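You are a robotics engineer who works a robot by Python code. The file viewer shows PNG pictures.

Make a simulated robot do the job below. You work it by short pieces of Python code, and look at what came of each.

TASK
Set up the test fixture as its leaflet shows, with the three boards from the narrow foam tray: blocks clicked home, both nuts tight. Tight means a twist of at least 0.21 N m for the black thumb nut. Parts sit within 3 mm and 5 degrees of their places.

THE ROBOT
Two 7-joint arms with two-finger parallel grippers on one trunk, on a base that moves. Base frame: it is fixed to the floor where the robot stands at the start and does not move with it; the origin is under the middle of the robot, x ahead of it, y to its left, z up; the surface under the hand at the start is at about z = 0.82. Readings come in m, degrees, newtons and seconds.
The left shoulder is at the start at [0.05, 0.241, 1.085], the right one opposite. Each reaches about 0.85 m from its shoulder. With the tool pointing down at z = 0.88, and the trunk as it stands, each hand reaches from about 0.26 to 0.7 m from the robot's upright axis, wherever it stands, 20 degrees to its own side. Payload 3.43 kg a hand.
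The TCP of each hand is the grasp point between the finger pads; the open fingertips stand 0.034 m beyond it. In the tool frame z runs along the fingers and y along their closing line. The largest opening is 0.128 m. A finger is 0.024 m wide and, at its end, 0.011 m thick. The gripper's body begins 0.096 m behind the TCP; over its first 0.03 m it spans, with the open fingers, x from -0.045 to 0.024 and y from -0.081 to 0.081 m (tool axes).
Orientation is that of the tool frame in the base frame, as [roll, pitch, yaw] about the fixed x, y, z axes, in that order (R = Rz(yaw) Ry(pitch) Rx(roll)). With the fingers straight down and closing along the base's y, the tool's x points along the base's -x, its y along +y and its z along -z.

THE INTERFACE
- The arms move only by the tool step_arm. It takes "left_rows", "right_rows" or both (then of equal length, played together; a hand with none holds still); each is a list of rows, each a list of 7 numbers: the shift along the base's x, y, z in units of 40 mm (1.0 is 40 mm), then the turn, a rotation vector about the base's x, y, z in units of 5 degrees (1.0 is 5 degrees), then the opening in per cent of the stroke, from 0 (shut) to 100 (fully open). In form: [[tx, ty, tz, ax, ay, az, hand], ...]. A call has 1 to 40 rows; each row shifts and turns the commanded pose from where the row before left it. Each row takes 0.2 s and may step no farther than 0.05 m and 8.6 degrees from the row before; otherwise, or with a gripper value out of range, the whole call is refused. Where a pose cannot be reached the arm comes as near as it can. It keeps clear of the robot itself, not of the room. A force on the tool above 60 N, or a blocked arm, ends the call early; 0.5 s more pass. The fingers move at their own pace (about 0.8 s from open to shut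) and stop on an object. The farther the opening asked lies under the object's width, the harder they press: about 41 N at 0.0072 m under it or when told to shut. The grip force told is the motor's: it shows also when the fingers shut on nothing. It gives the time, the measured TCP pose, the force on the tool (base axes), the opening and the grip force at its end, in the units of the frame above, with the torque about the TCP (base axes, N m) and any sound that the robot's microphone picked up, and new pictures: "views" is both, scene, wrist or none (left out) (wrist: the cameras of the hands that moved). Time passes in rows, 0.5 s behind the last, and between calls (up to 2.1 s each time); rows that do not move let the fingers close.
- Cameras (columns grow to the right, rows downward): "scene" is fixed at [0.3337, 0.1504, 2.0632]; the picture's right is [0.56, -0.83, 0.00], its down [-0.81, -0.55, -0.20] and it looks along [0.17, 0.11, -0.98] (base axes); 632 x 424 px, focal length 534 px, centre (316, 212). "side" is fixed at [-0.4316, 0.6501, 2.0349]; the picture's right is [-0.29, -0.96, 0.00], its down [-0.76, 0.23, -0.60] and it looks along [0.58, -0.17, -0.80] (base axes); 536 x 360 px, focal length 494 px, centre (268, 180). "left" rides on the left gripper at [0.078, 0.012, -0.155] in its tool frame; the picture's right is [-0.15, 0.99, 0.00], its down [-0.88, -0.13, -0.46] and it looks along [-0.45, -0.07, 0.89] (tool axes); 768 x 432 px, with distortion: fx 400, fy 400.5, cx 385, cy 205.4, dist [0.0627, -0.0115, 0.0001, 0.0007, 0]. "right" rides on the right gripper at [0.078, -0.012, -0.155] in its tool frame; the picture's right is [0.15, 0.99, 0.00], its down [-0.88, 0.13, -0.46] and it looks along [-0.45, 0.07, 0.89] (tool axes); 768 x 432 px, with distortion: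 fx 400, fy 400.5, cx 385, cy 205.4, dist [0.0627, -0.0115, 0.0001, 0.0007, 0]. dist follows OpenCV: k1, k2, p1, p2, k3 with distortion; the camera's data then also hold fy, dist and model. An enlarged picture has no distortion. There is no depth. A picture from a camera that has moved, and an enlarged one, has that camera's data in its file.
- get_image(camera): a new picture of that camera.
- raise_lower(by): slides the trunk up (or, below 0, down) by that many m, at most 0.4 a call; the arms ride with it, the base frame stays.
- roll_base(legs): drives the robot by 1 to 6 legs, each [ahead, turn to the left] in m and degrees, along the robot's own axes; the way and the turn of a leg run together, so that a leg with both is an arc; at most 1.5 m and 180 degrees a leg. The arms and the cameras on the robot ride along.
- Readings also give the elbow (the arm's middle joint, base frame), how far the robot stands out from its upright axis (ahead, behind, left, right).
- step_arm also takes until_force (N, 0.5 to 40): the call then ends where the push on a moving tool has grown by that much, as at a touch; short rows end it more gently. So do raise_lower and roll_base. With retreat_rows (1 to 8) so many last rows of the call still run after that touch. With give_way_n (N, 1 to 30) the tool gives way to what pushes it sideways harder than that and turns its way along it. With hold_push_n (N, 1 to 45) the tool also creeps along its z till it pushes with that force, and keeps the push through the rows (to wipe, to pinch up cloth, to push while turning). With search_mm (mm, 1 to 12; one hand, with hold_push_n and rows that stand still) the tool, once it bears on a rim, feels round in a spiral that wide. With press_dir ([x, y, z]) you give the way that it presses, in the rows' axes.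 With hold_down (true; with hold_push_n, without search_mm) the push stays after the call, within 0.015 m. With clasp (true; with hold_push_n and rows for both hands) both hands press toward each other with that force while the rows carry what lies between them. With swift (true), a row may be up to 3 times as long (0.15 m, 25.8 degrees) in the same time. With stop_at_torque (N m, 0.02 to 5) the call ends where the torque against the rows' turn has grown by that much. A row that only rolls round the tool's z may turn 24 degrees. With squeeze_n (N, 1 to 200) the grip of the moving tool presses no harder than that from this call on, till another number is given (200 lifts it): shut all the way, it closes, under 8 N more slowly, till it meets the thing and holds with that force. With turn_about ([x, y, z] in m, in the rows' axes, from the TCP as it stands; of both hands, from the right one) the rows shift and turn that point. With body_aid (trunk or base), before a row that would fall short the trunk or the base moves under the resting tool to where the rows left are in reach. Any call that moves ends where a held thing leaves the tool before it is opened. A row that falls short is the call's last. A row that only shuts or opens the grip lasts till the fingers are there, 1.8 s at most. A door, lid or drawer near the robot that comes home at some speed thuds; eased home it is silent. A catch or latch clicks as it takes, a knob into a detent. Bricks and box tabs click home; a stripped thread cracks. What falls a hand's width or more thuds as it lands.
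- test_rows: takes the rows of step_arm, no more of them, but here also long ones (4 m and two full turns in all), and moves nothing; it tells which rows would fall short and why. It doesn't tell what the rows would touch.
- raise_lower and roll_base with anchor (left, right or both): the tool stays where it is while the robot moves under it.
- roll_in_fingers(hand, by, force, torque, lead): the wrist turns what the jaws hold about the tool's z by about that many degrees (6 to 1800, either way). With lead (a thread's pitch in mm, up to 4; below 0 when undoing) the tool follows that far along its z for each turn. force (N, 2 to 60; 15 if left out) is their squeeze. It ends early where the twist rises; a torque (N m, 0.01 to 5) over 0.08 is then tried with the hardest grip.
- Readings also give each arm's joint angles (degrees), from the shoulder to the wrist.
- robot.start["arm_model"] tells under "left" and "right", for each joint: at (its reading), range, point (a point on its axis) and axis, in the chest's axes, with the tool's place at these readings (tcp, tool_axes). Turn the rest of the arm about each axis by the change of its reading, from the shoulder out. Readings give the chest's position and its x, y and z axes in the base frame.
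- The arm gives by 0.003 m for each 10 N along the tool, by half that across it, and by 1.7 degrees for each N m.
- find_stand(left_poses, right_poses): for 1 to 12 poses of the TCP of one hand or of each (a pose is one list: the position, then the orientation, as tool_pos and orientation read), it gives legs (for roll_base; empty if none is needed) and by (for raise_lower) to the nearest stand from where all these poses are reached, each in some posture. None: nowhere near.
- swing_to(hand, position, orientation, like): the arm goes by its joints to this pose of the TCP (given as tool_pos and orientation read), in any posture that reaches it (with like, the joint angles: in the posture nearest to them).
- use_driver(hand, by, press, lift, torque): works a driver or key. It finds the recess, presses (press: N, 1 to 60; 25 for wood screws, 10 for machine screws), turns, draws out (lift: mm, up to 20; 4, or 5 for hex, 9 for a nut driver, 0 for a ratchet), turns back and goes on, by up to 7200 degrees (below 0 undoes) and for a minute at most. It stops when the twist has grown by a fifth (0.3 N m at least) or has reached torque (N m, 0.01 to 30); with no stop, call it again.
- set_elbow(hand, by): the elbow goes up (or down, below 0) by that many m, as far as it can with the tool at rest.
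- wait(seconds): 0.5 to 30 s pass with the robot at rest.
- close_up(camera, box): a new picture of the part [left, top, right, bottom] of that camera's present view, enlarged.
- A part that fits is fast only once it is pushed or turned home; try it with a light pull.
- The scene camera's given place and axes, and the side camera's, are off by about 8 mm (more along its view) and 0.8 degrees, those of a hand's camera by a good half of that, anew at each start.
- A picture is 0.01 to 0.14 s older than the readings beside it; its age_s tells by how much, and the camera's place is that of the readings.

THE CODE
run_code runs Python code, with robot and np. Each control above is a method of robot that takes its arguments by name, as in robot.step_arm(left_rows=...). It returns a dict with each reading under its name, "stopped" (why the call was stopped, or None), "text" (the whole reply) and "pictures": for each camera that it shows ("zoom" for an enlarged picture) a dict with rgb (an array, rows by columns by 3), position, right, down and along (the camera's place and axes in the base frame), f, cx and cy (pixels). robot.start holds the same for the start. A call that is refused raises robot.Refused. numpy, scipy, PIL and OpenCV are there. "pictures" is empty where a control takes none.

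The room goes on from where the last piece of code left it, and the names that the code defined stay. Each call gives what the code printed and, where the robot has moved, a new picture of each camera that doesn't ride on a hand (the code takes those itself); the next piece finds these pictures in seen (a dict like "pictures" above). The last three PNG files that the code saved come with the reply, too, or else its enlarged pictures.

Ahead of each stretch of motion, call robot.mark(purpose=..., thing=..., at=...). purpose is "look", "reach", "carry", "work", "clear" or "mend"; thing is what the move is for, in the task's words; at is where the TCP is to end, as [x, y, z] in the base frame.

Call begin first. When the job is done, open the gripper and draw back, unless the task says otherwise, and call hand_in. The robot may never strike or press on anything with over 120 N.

Request:
begin()

```text
The code runs in /workdir/runs/start0.
t: 0.0
left_tool_pos: [0.3499, 0.5183, 1.1595]
left_orientation: [-180.0, 0.0, -179.9]
left_force: [0.0, -0.6, 0.4]
left_ft_torque: [-0.01, 0.0, -0.01]
left_width: 0.1279
left_grasp_force: 0.0
left_joint angles: [-3.7, 124.9, 21.7, 73.2, 121.3, -113.4, -2.1]
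left_elbow: [0.0785, 0.4916, 1.2659]
right_tool_pos: [0.4722, 0.0449, 1.0692]
right_orientation: [-180.0, 0.0, 180.0]
right_force: [-0.2, 0.3, 1.0]
right_ft_torque: [0.02, -0.02, 0.01]
right_width: 0.1277
right_grasp_force: 0.1
right_joint angles: [109.8, -4.1, -75.6, 56.7, -79.7, 111.2, -114.8]
right_elbow: [0.3395, -0.2007, 1.1929]
trunk travel left (down, up): [-0.256, 0.145]
robot x, y, heading: [-0.0008, -0.0008, 0.1]
stands out: [0.518, 0.28, 0.599, 0.295]
chest position: [0.0002, -0.0014, 1.0851]
chest axes: [[1.0, 0.0, 0.0], [0.0, 1.0, 0.0], [0.0, 0.0, 1.0]]
at 0 s; pictures: scene, side
```

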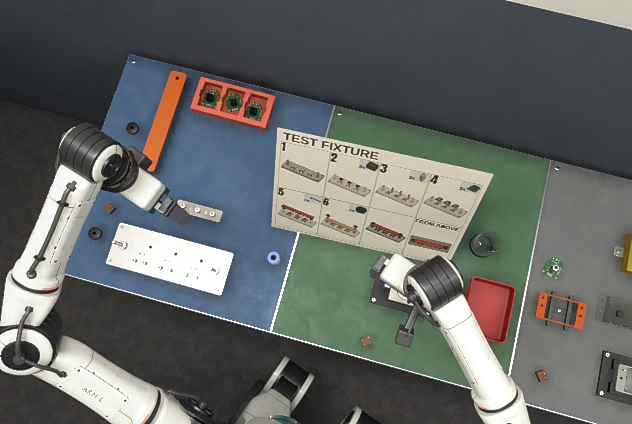

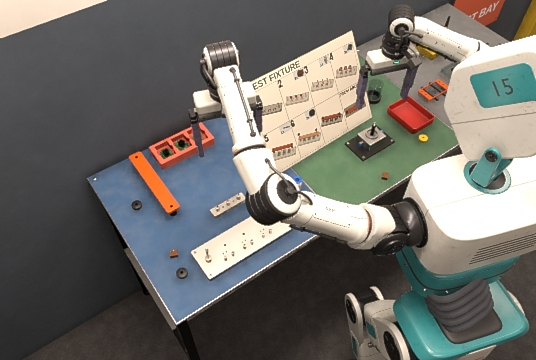

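```python
from PIL import Image
def save(p,name,scale=1):
    im=Image.fromarray(p['rgb'])
    if scale!=1: im=im.resize((int(im.width*scale),int(im.height*scale)),Image.LANCZOS)
    im.save(name)
print(robot.start.keys())
r=robot.close_up(camera='scene',box=[265,120,385,205]); save(r['pictures']['zoom'],'a.png'); print(r['text']); print({k:(v if k!='rgb' else v.shape) for k,v in r['pictures']['zoom'].items()})
r=robot.close_up(camera='scene',box=[375,150,495,235]); save(r['pictures']['zoom'],'b.png')
r=robot.close_up(camera='scene',box=[265,175,385,255]); save(r['pictures']['zoom'],'c.png')
```

```text
dict_keys(['stopped', 'text', 't', 'left_tool_pos', 'left_orientation', 'left_force', 'left_ft_torque', 'left_width', 'left_grasp_force', 'left_joint angles', 'left_elbow', 'right_tool_pos', 'right_orientation', 'right_force', 'right_ft_torque', 'right_width', 'right_grasp_force', 'right_joint angles', 'right_elbow', 'trunk travel left (down, up)', 'robot x, y, heading', 'stands out', 'chest position', 'chest axes', 'pictures', 'arm_model'])
4.99 times; it has an f, cx and cy of its own
{'position': array([0.3337, 0.1504, 2.0632]), 'right': array([ 0.5593, -0.8289,  0.    ]), 'down': array([-0.8124, -0.5482, -0.199 ]), 'along': array([ 0.165 ,  0.1113, -0.98  ]), 'f': 2662.7, 'cx': 271.1, 'cy': 458.9, 'age_s': 0.044, 'rgb': (424, 632, 3)}
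at 0 s; pictures: a.png, b.png, c.png
```

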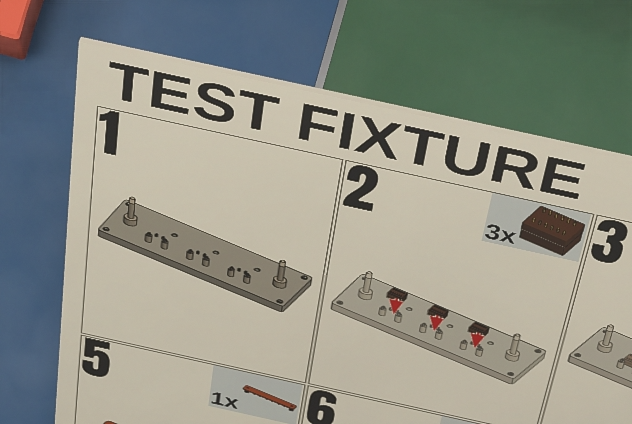

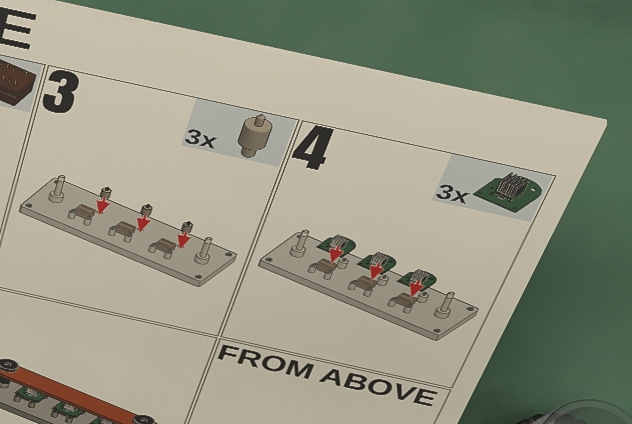

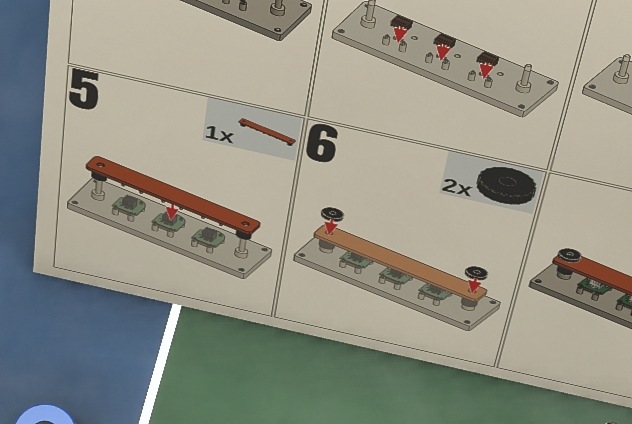

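```python
def cu(cam,box,name,scale=1):
    r=robot.close_up(camera=cam,box=box); p=r['pictures']['zoom']; save(p,name,scale); return p
p=cu('scene',[360,205,470,262],'a.png',2)
p=cu('scene',[322,148,385,200],'b.png',2)
p=cu('scene',[372,160,435,212],'c.png',2)
```

```text
at 0 s; pictures: a.png, b.png, c.png
```

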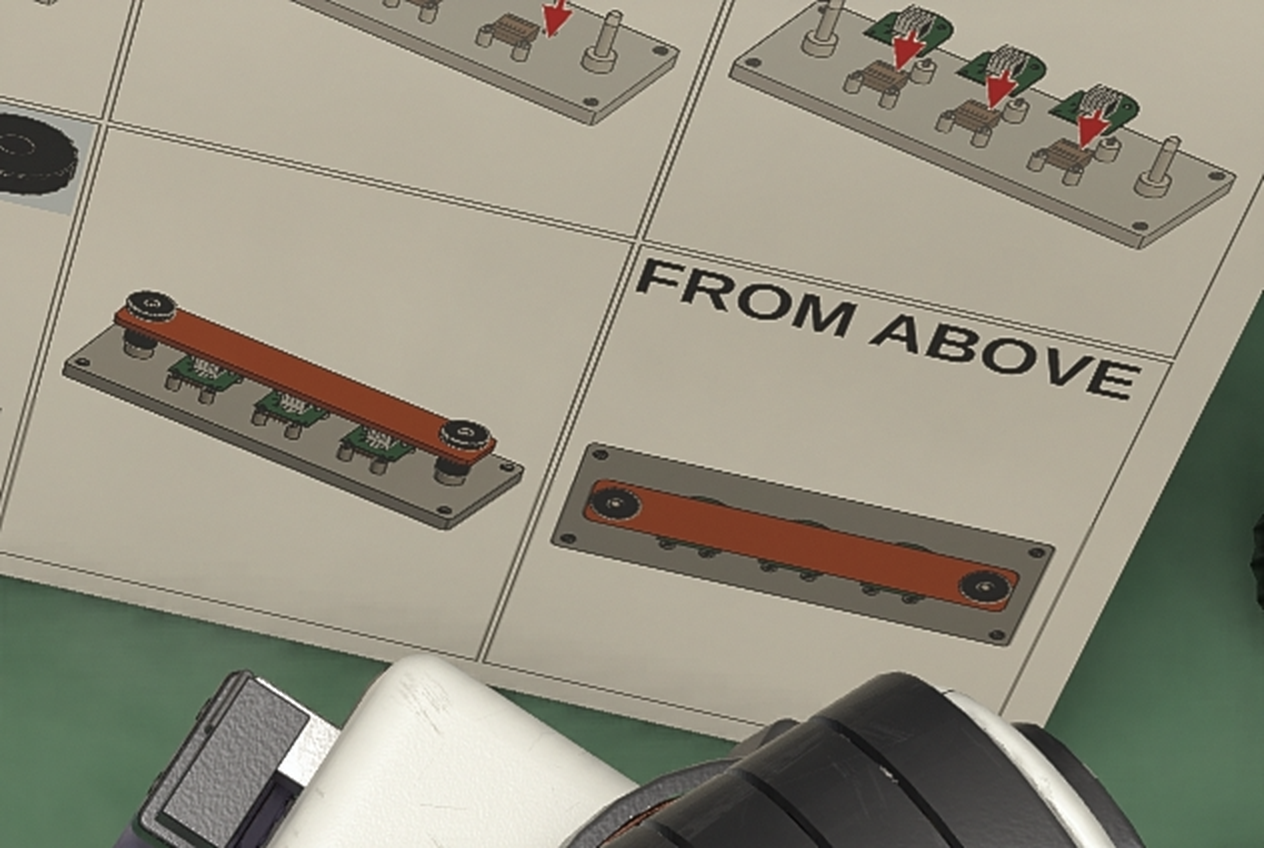

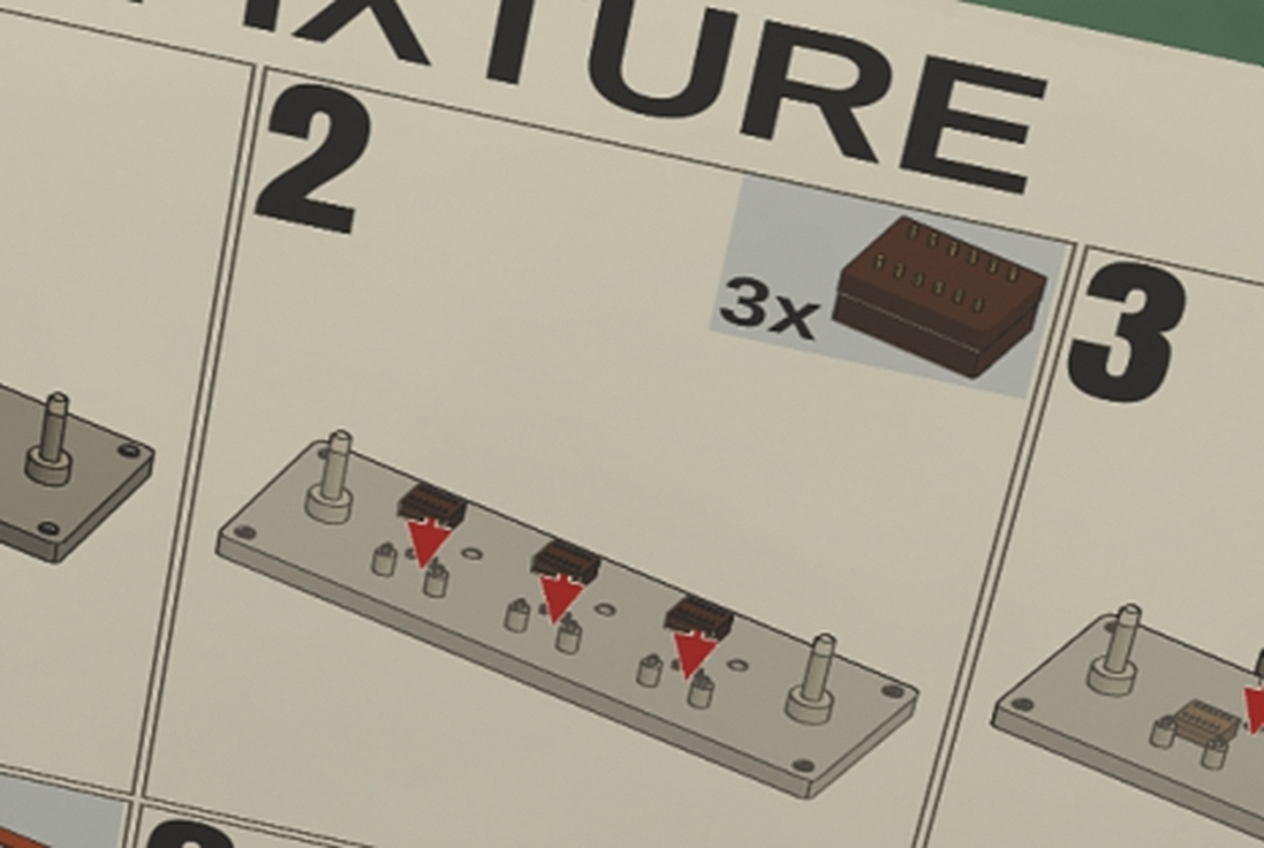

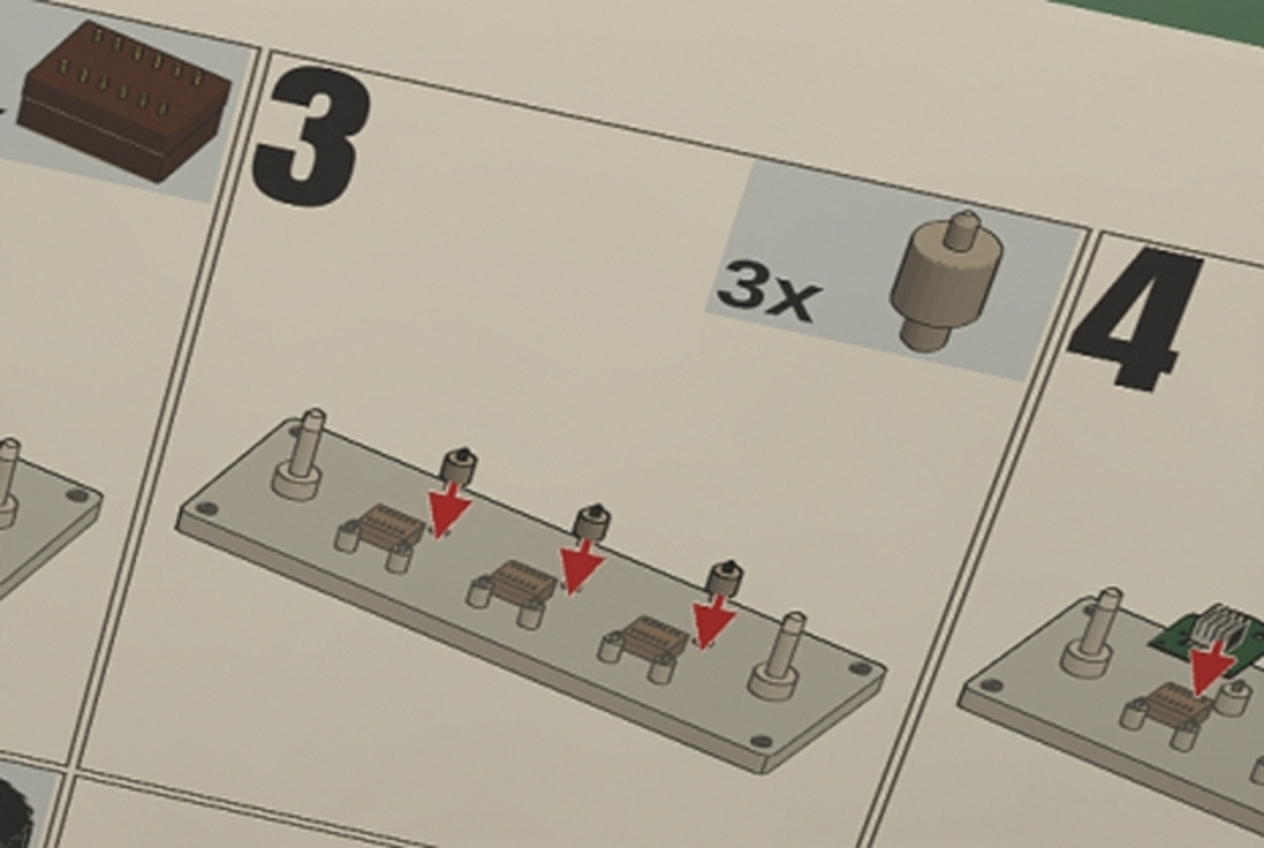

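```python
pA=cu('scene',[100,205,245,300],'a.png',2)
pB=cu('scene',[180,65,285,135],'b.png',2)
pC=cu('scene',[140,180,245,250],'c.png',2)
```

```text
at 0 s; pictures: a.png, b.png, c.png
```

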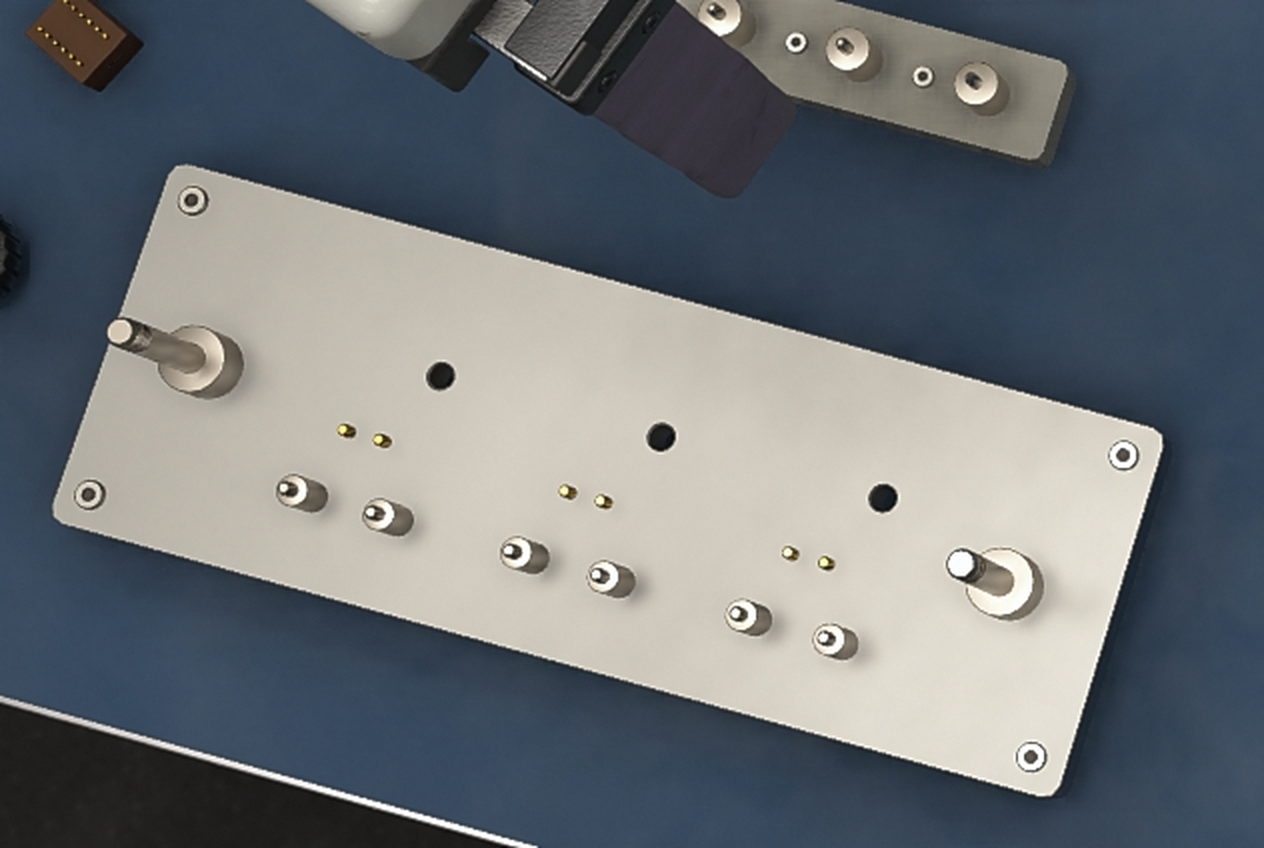

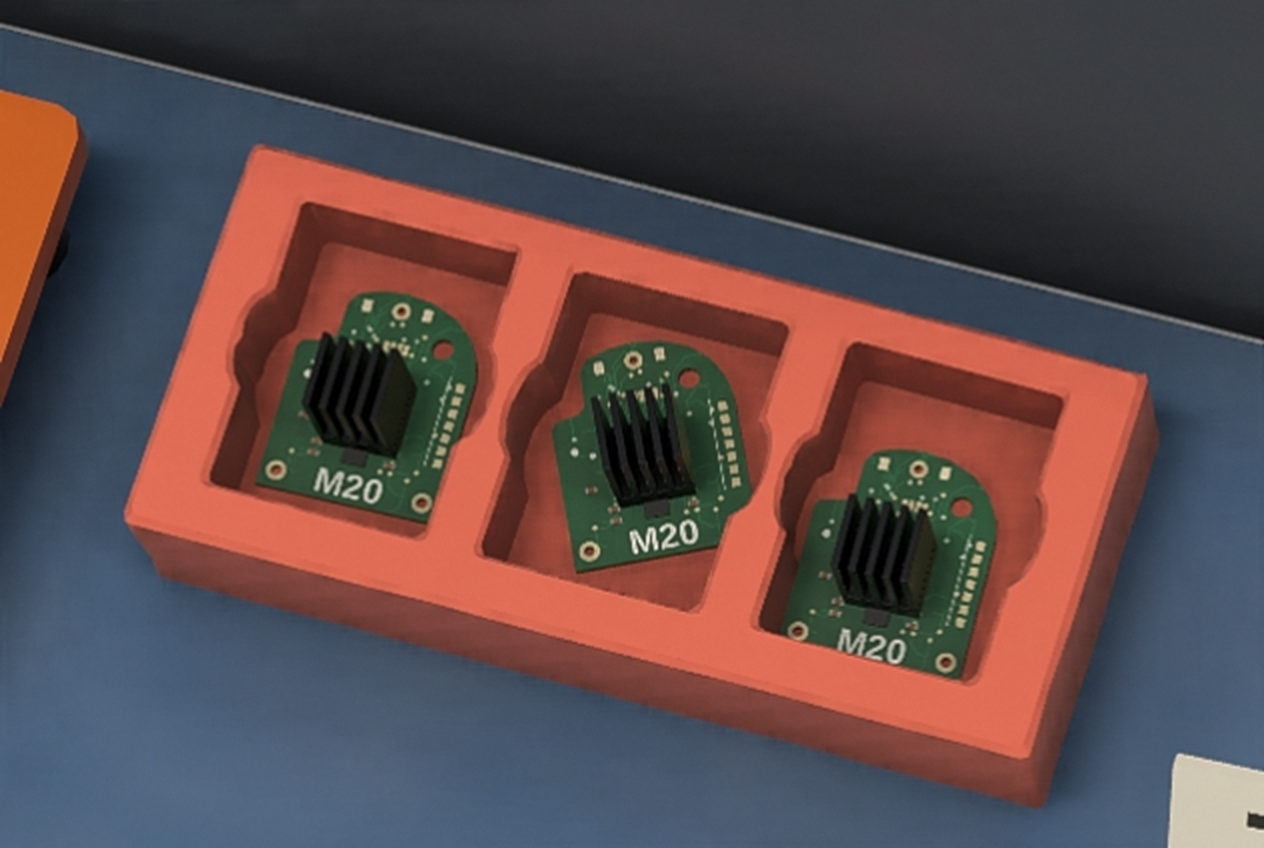

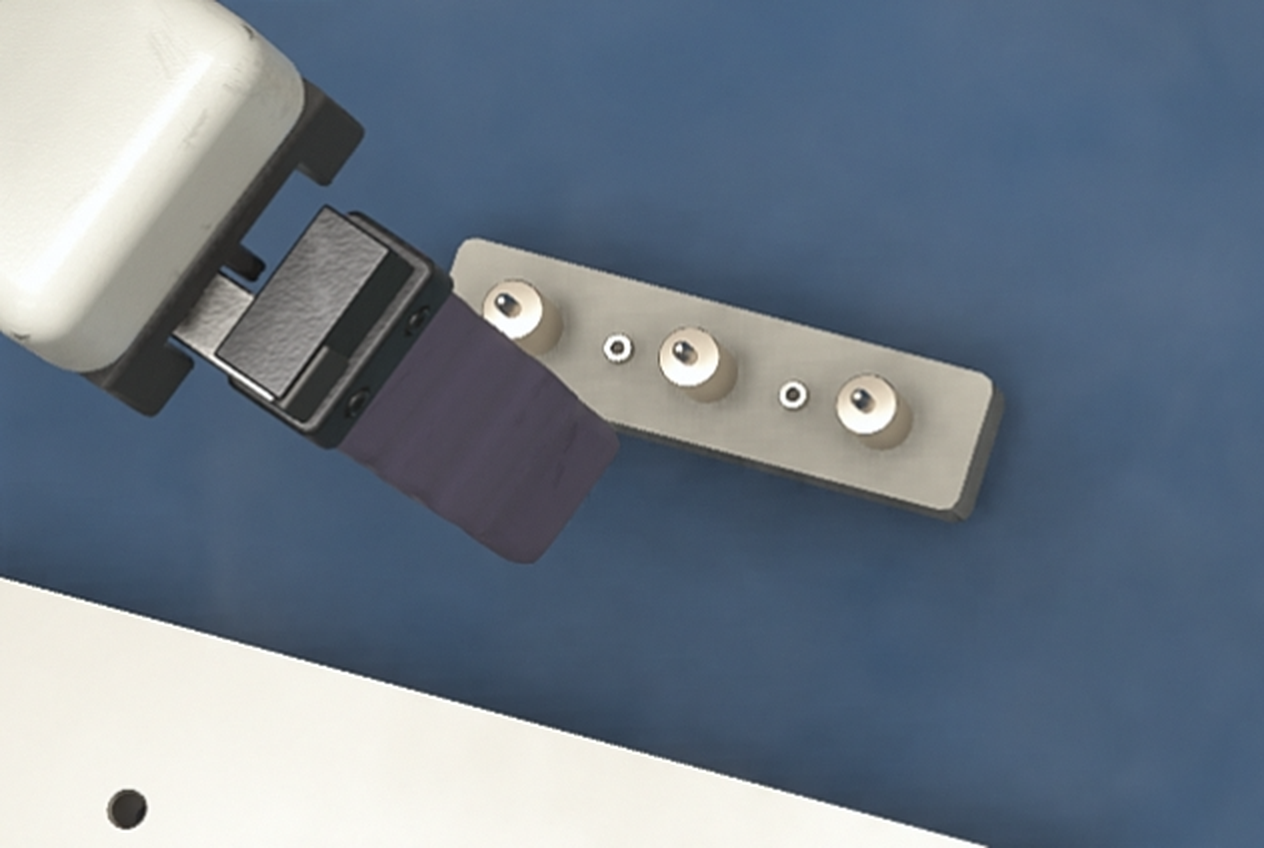

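```python
pA=cu('scene',[60,150,210,250],'a.png',2)
pB=cu('scene',[330,230,530,364],'b.png',2)
pC=cu('scene',[452,220,632,410],'c.png',2)
```

```text
at 0 s; pictures: a.png, b.png, c.png
```

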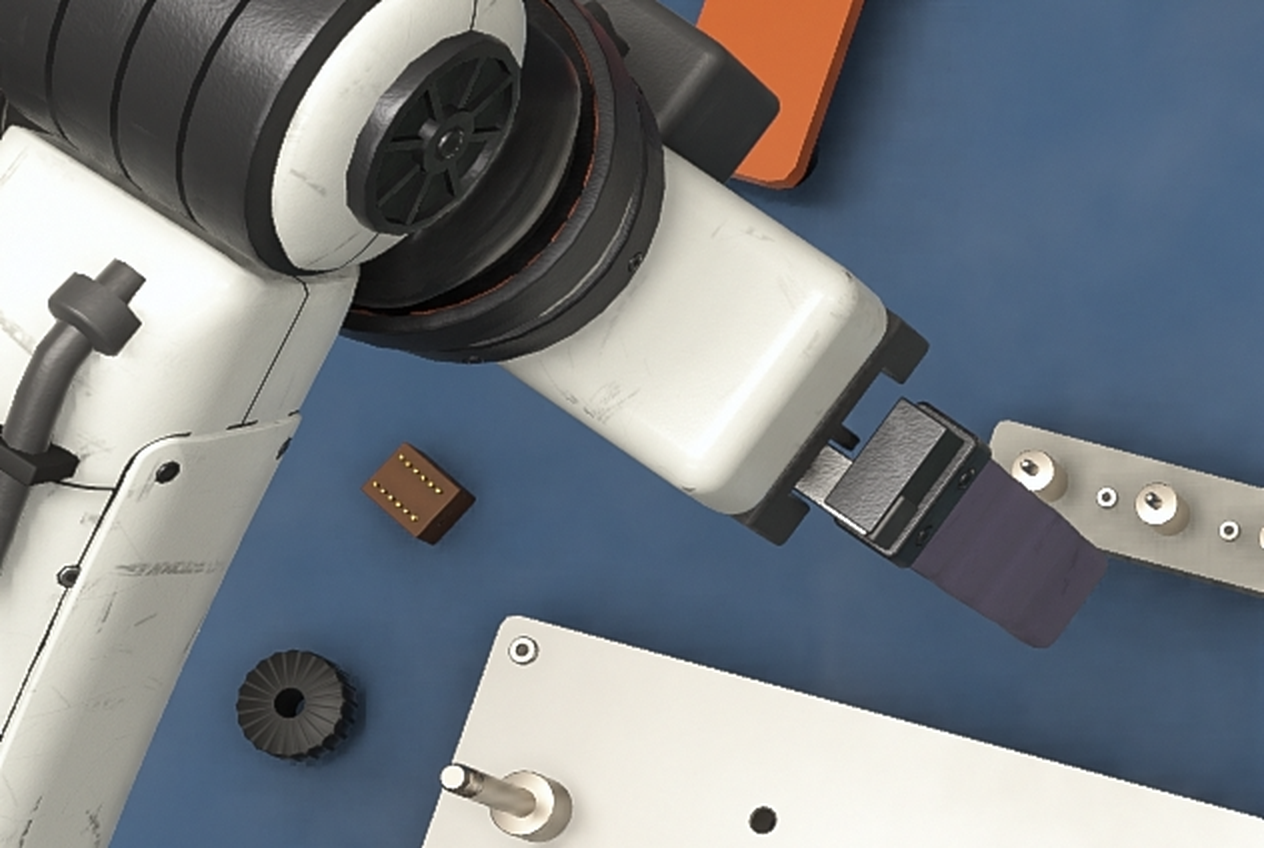

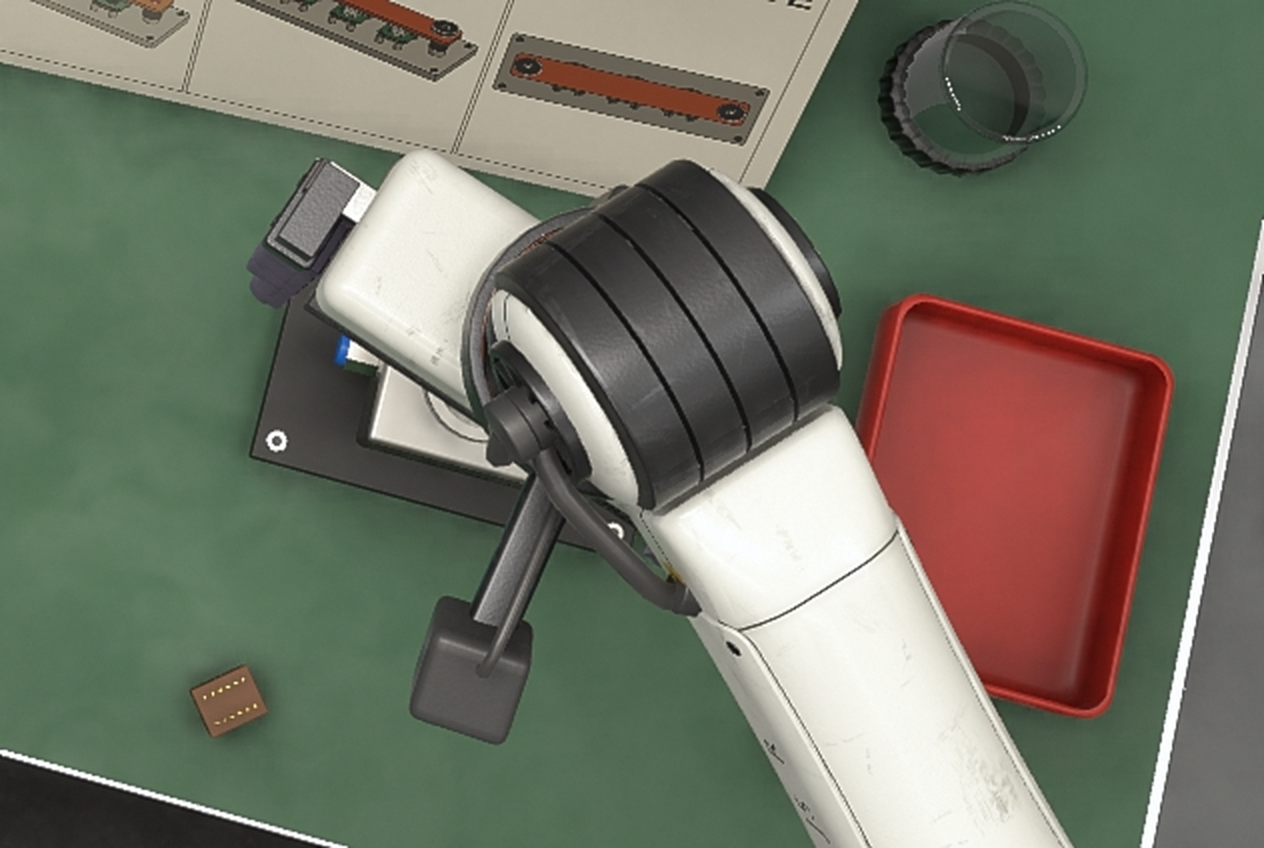

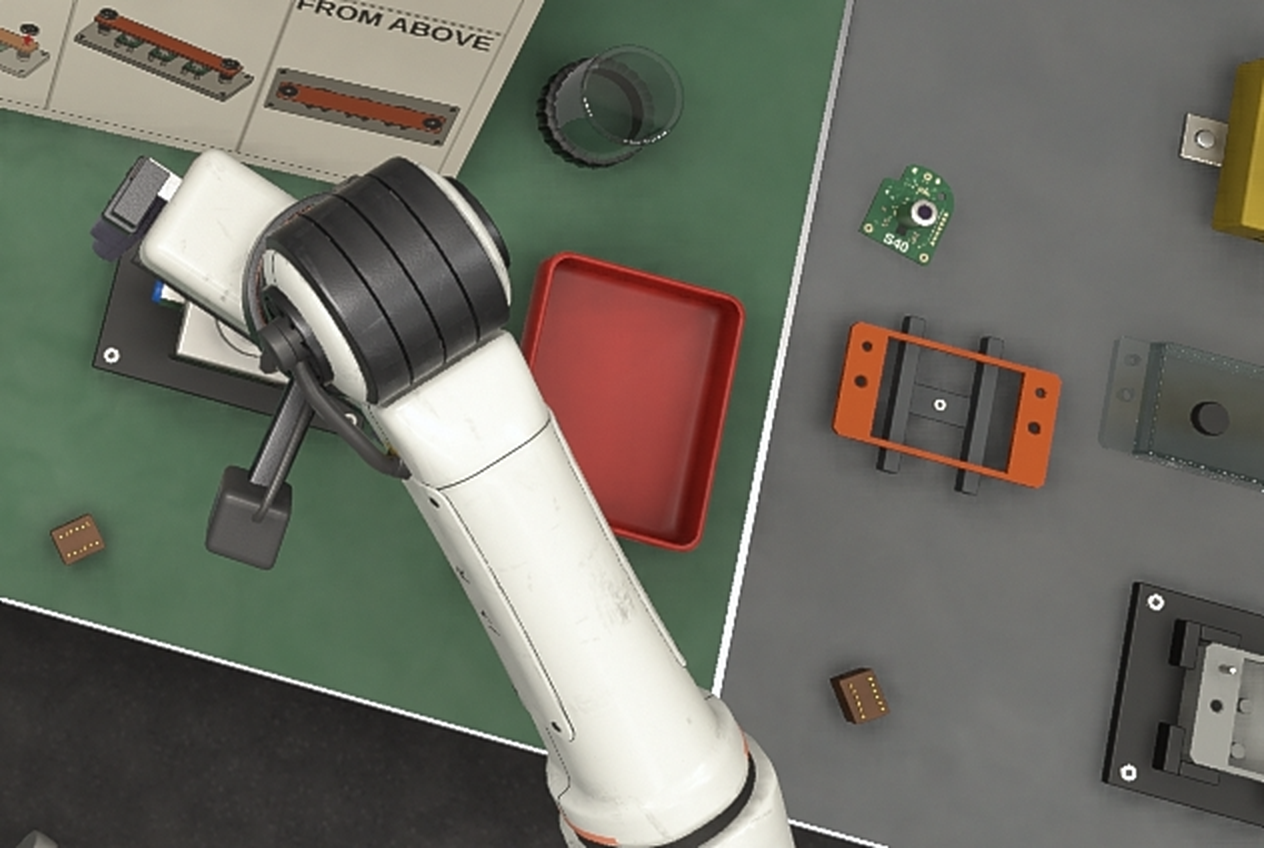

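```python
r=robot.get_image(camera='left'); pL0=r['pictures']['left']; save(pL0,'a.png',1.6); print({k:(v if k!='rgb' else v.shape) for k,v in pL0.items()})
r=robot.get_image(camera='right'); pR0=r['pictures']['right']; save(pR0,'b.png',1.6)
pC=cu('side',[80,110,330,300],'c.png',2.4)
print(robot.start['arm_model'])
```

```text
{'position': array([0.2728, 0.5303, 1.3148]), 'right': array([0.1459, 0.9893, 0.0013]), 'down': array([ 0.8804, -0.1306,  0.4559]), 'along': array([ 0.4513, -0.0654, -0.89  ]), 'f': 400.0, 'cx': 385.0, 'cy': 205.4, 'fy': 400.5, 'dist': array([ 0.0627, -0.0115,  0.0001,  0.0007,  0.    ]), 'model': 'radial', 'age_s': 0.042, 'rgb': (432, 768, 3)}
{'left': {'at': [-3.68, 124.93, 21.7, 73.22, 121.32, -113.4, -2.06], 'range': [[-66.0, 170.0], [-23.0, 147.0], [-147.0, 147.0], [2.0, 144.0], [-164.0, 164.0], [-115.0, 115.0], [-172.0, 172.0]], 'point': [[0.05, 0.1768, 0.0], [0.05, 0.2412, 0.0], [0.0534, 0.3174, 0.0531], [0.0803, 0.4911, 0.182], [0.1636, 0.5112, 0.2297], [0.3506, 0.5182, 0.3108], [0.3507, 0.5182, 0.2558]], 'axis': [[0.0, -1.0, 0.0], [0.9979, 0.0, -0.0642], [-0.0367, -0.8198, -0.5715], [0.3202, 0.532, -0.7838], [-0.9169, -0.034, -0.3976], [0.037, -0.9993, 0.0001], [-0.0005, 0.0001, 1.0]], 'slides': [False, False, False, False, False, False, False], 'tcp': [0.3507, 0.5182, 0.0748], 'tool_axes': [[-1.0, -0.0011, -0.0005], [-0.0011, 1.0, -0.0001], [0.0005, -0.0001, -1.0]]}, 'right': {'at': [109.76, -4.09, -75.59, 56.68, -79.74, 111.19, -114.79], 'range': [[-66.0, 170.0], [-23.0, 147.0], [-147.0, 147.0], [2.0, 144.0], [-164.0, 164.0], [-115.0, 115.0], [-172.0, 172.0]], 'point': [[0.05, -0.1767, 0.0], [0.05, -0.2411, 0.0], [0.1373, -0.2345, 0.0314], [0.338, -0.1997, 0.1088], [0.3929, -0.1279, 0.1468], [0.4727, 0.0448, 0.2205], [0.4727, 0.0448, 0.1655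]], 'axis': [[0.0, -1.0, 0.0], [0.3381, 0.0, -0.9411], [0.9387, 0.0713, 0.3373], [-0.3108, -0.2483, 0.9175], [0.3911, 0.8464, 0.3615], [-0.9078, 0.4194, 0.0001], [-0.0001, 0.0001, -1.0]], 'slides': [False, False, False, False, False, False, False], 'tcp': [0.4727, 0.0448, -0.0155], 'tool_axes': [[-1.0, 0.0001, 0.0001], [0.0001, 1.0, 0.0001], [-0.0001, 0.0001, -1.0]]}}
at 0 s; pictures: a.png, b.png, c.png
```

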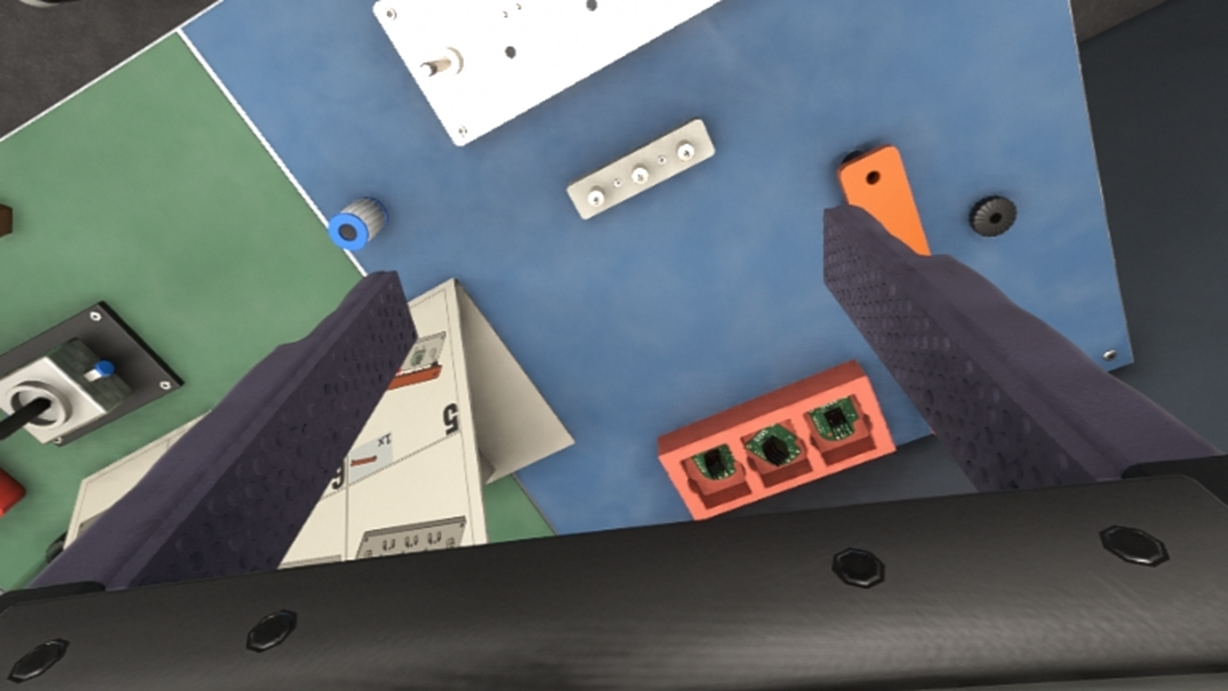

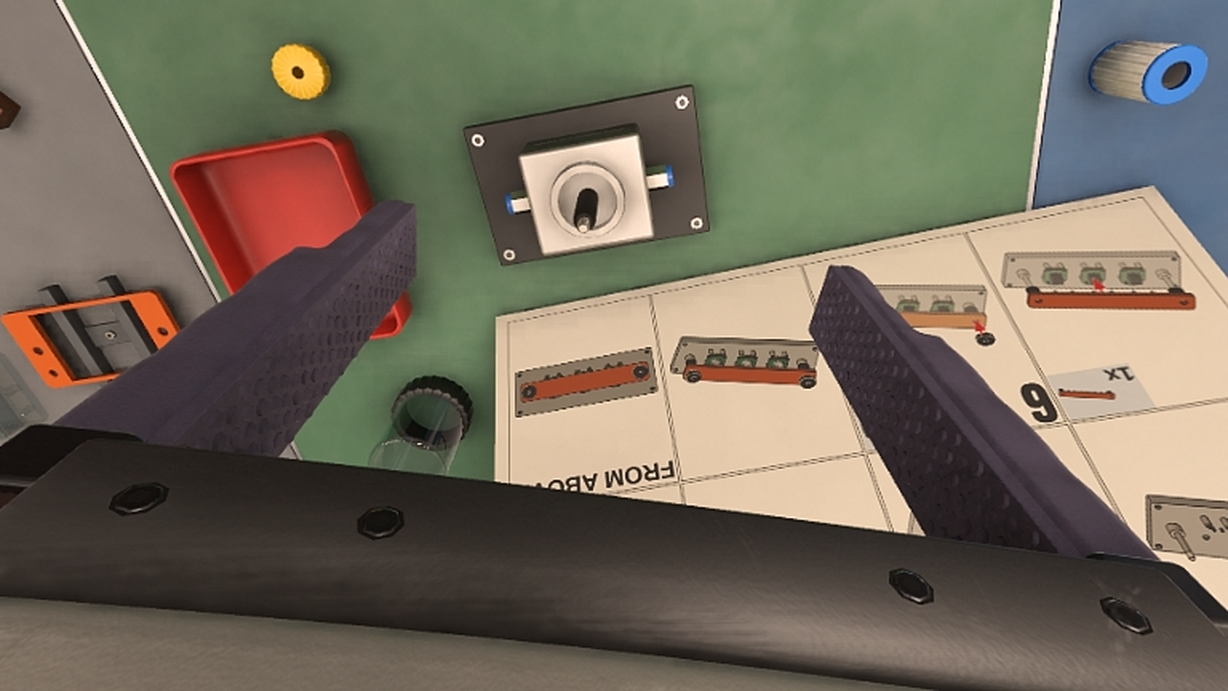

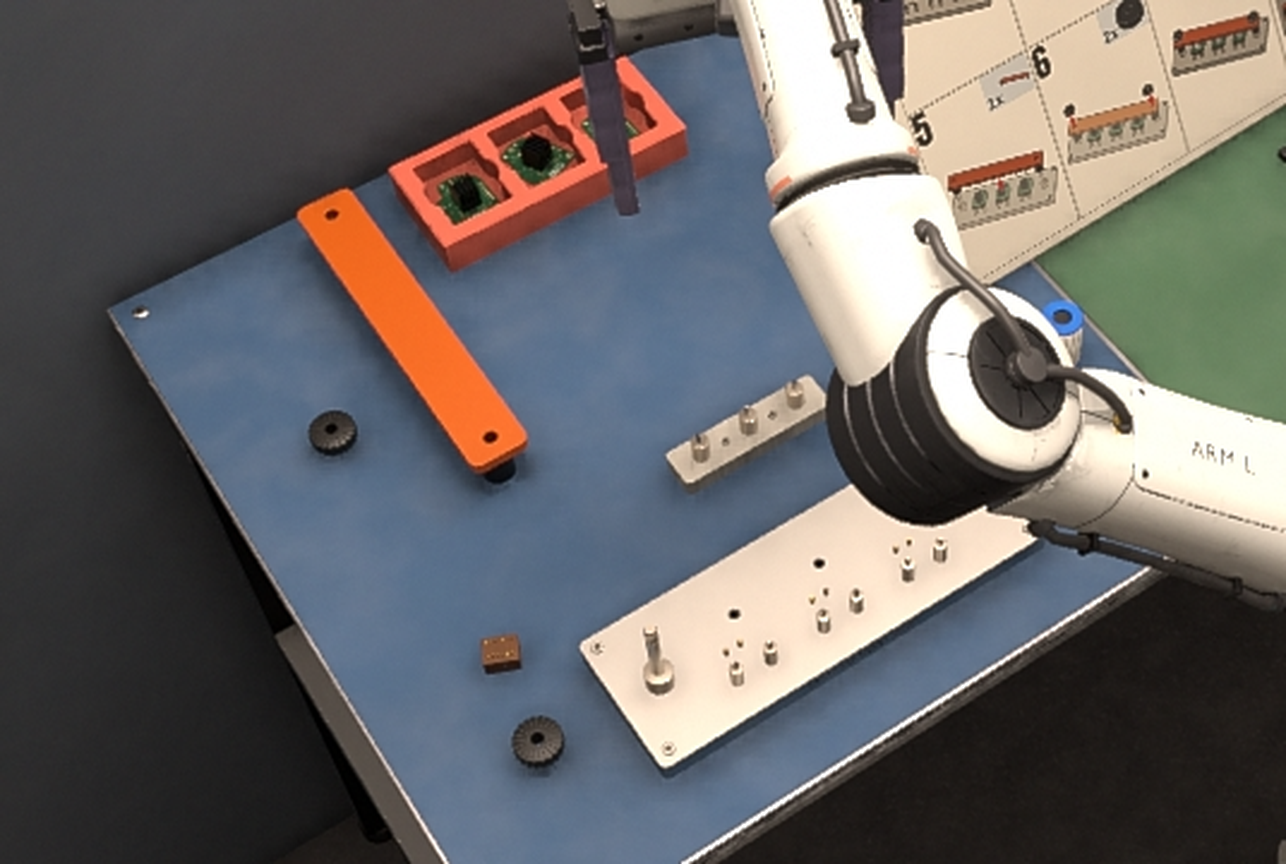

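```python
import cv2
from scipy.spatial.transform import Rotation as Rot
def ray(p,u,v):
    if 'dist' in p and p.get('dist') is not None:
        K=np.array([[p['f'],0,p['cx']],[0,p.get('fy',p['f']),p['cy']],[0,0,1]])
        x,y=cv2.undistortPoints(np.array([[[u,v]]],float),K,np.array(p['dist'],float))[0,0]
    else:
        x=(u-p['cx'])/p['f']; y=(v-p['cy'])/p.get('fy',p['f'])
    d=np.array(p['along'])+x*np.array(p['right'])+y*np.array(p['down'])
    return np.array(p['position']),d/np.linalg.norm(d)
def onz(p,u,v,z):
    o,d=ray(p,u,v); return o+d*(z-o[2])/d[2]
def tri(obs):
    A=np.zeros((3,3));b=np.zeros(3)
    for p,u,v in obs:
        o,d=ray(p,u,v); M=np.eye(3)-np.outer(d,d); A+=M;b+=M@o
    X=np.linalg.solve(A,b)
    res=[np.linalg.norm((np.eye(3)-np.outer(ray(p,u,v)[1],ray(p,u,v)[1]))@(X-ray(p,u,v)[0])) for p,u,v in obs]
    return X,res
def proj(p,X):
    d=np.array(X)-np.array(p['position']); z=d@p['along']; x=d@p['right']/z; y=d@p['down']/z
    if p.get('dist') is not None:
        k1,k2,p1,p2,k3=p['dist']; r2=x*x+y*y; s=1+k1*r2+k2*r2*r2+k3*r2**3
        x,y=x*s+2*p1*x*y+p2*(r2+2*x*x), y*s+p1*(r2+2*y*y)+2*p2*x*y
    return np.array([p['cx']+p['f']*x,p['cy']+p.get('fy',p['f'])*y])
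np.set_printoptions(precision=4,suppress=True)
S0=robot.start['pictures']['scene']; D0=robot.start['pictures']['side']
ims=[]
for c in [(110,208),(366,341),(542,376)]:
    p=robot.close_up(camera='scene',box=[c[0]-21,c[1]-14,c[0]+21,c[1]+14])['pictures']['zoom']; ims.append(p['rgb'][:,110:520]); print(p['f'],onz(S0,*c,0.83))
Image.fromarray(np.hstack(ims)).save('a.png')
pC=cu('side',[380,0,536,150],'b.png',2.4)
pC=cu('scene',[512,170,632,424],'c.png',2)
for n,c,z in [('nut1',(95,233),.83),('nut2',(132,128),.83),('postL',(124,245),.84),('postR',(215,271),.84),('tray',(233,103),.84),('bar1',(177,77),.85),('bar2',(150,165),.85),('pin',(197,209),.84),('corner',(130,55),.82),('edge1',(67,277),.82),('edge2',(272,331),.82),('edge3',(510,394),.82),('leafTL',(277,127),1.0),('leafBL',(271,226),.82),('filter',(273,257),.87)]:
    print(n,onz(S0,*c,z))
```

```text
8032.4 [0.2773 0.699  0.83  ]
8032.4 [0.359  0.0319 0.83  ]
8032.4 [ 0.514  -0.3329  0.83  ]
nut1 [0.2107 0.6908 0.83  ]
nut2 [0.4638 0.7786 0.83  ]
postL [0.2272 0.6133 0.84  ]
postR [0.2963 0.4038 0.84  ]
tray [0.6513 0.6089 0.84  ]
bar1 [0.6271 0.7582 0.85  ]
bar2 [0.4126 0.6765 0.85  ]
pin [0.3898 0.5242 0.84  ]
corner [0.6157 0.9078 0.82  ]
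edge1 [0.0925 0.6842 0.82  ]
edge2 [0.2582 0.2201 0.82  ]
edge3 [ 0.442  -0.2967  0.82  ]
leafTL [0.6179 0.4409 1.    ]
leafBL [0.4555 0.3609 0.82  ]
filter [0.3953 0.3082 0.87  ]
at 0 s; pictures: a.png, b.png, c.png
```

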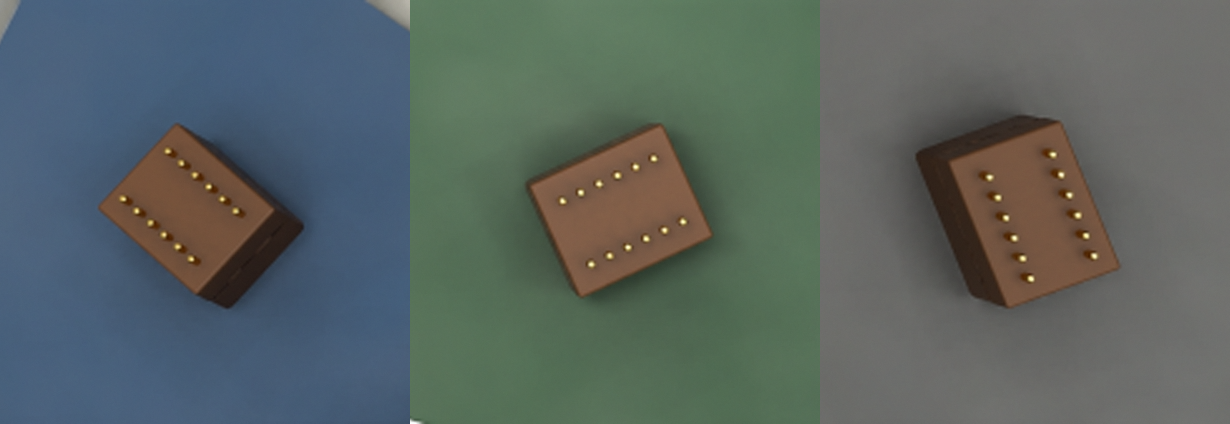

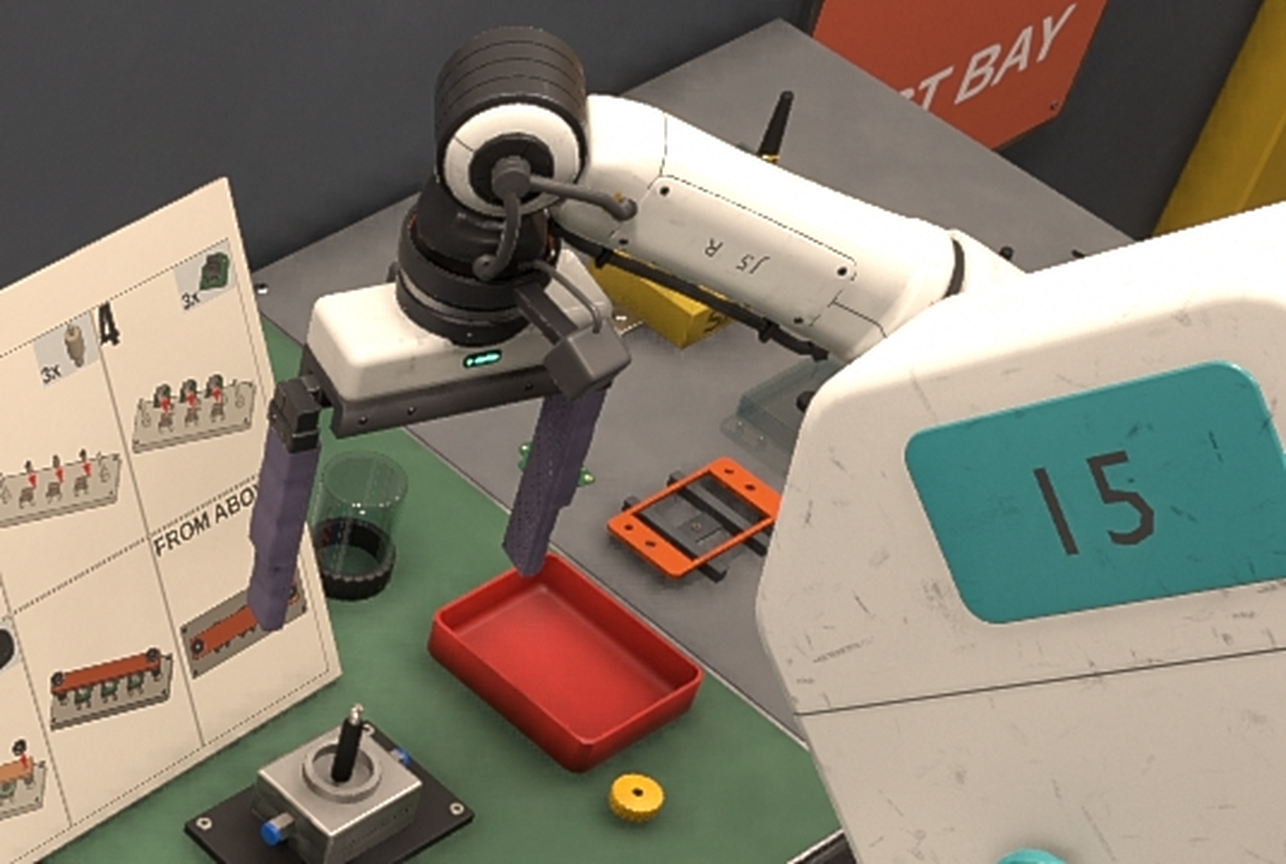

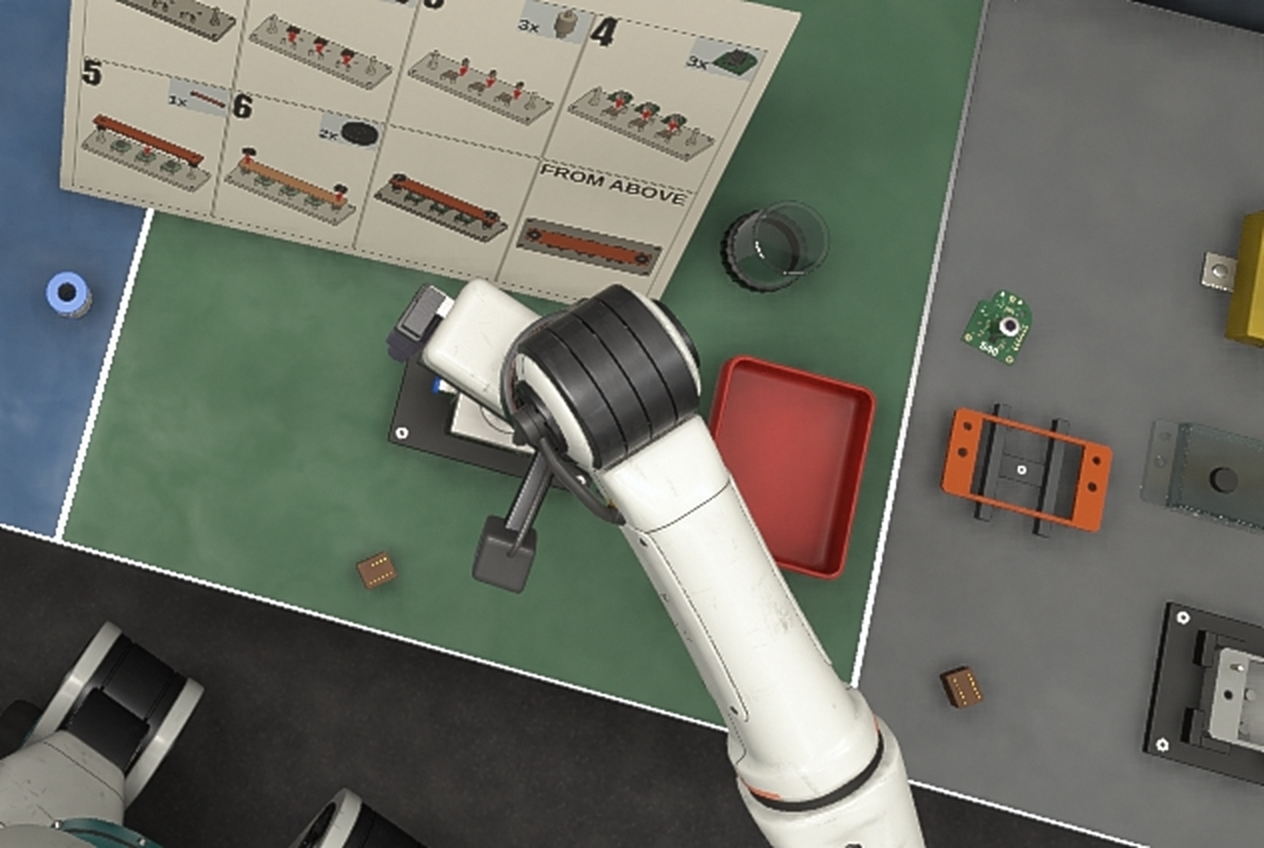

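```python
pA=cu('scene',[200,320,420,424],'a.png',2)
pB=cu('side',[300,200,536,360],'b.png',2.4)
pC=cu('side',[60,160,360,360],'c.png',2.4)
print('leaf TR',tri([(S0,493,174),(D0,352,30)]))
print('leaf BL',tri([(S0,271,226),(pL0,455/1.6,279/1.6),(pR0,1153/1.6,186/1.6)]))
print('leaf BR',tri([(D0,373,120),(pR0,497/1.6,316/1.6)]))
print('leaf back L',onz(pL0,574/1.6,441/1.6,0.82))
print('filter top',tri([(S0,273,257.5),(pL0,348/1.6,232/1.6),(pR0,1176/1.6,74/1.6)]))
print('nut2',tri([(S0,131.5,128),(pL0,994/1.6,216/1.6),(D0,137.5,204.5)]))
for z in (1.0,1.05,1.1): print(onz(S0,277,127,z))
for c in [(286,356),(312,375),(355,407)]: print(onz(S0,*c,0.1))
def P(x,y,z,yaw): return [x,y,z,180,0,180+yaw]
print(robot.find_stand(left_poses=[P(.65,.61,.87,20),P(.63,.66,.87,20),P(.67,.56,.87,20),P(.28,.45,.88,20),P(.24,.57,.88,20)])['text'])
print(robot.find_stand(right_poses=[P(.65,.61,.87,20),P(.63,.66,.87,20),P(.67,.56,.87,20),P(.28,.45,.88,20),P(.24,.57,.88,20)])['text'])
print(robot.find_stand(right_poses=[P(.28,.45,.88,20)])['text'])
```

```text
leaf TR (array([0.7477, 0.0234, 1.0829]), [np.float64(0.0007512906161662284), np.float64(0.0007512906161662087)])
leaf BL (array([0.4545, 0.3661, 0.8261]), [np.float64(0.006226904478370361), np.float64(0.004211428179815984), np.float64(0.003524293368370627)])
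leaf BR (array([ 0.5952, -0.0239,  0.8221]), [np.float64(0.005940238893889774), np.float64(0.00594023889388993)])
leaf back L [0.6366 0.4368 0.82  ]
filter top (array([0.394 , 0.3134, 0.8658]), [np.float64(0.005229252906964854), np.float64(0.003184311855170246), np.float64(0.003221158484552645)])
nut2 (array([0.4616, 0.7833, 0.8363]), [np.float64(0.006233744003691821), np.float64(0.007321239712454952), np.float64(0.0014704620586753227)])
[0.6179 0.4409 1.    ]
[0.6045 0.4273 1.05  ]
[0.5912 0.4136 1.1   ]
[0.1711 0.1694 0.1   ]
[0.1691 0.0563 0.1   ]
[ 0.1642 -0.1284  0.1   ]
legs: [[0.0, 63.4], [0.1677, 0.0], [0.0, -123.4]]
by: -0.1
legs: [[0.0, 78.7], [1.1473, 0.0], [0.0, -78.7]]
by: 0.0
legs: [[0.0, -90.0], [-0.3, 0.0], [0.0, 90.0]]
by: 0.0
at 0 s; pictures: scene, side, a.png, b.png, c.png
```

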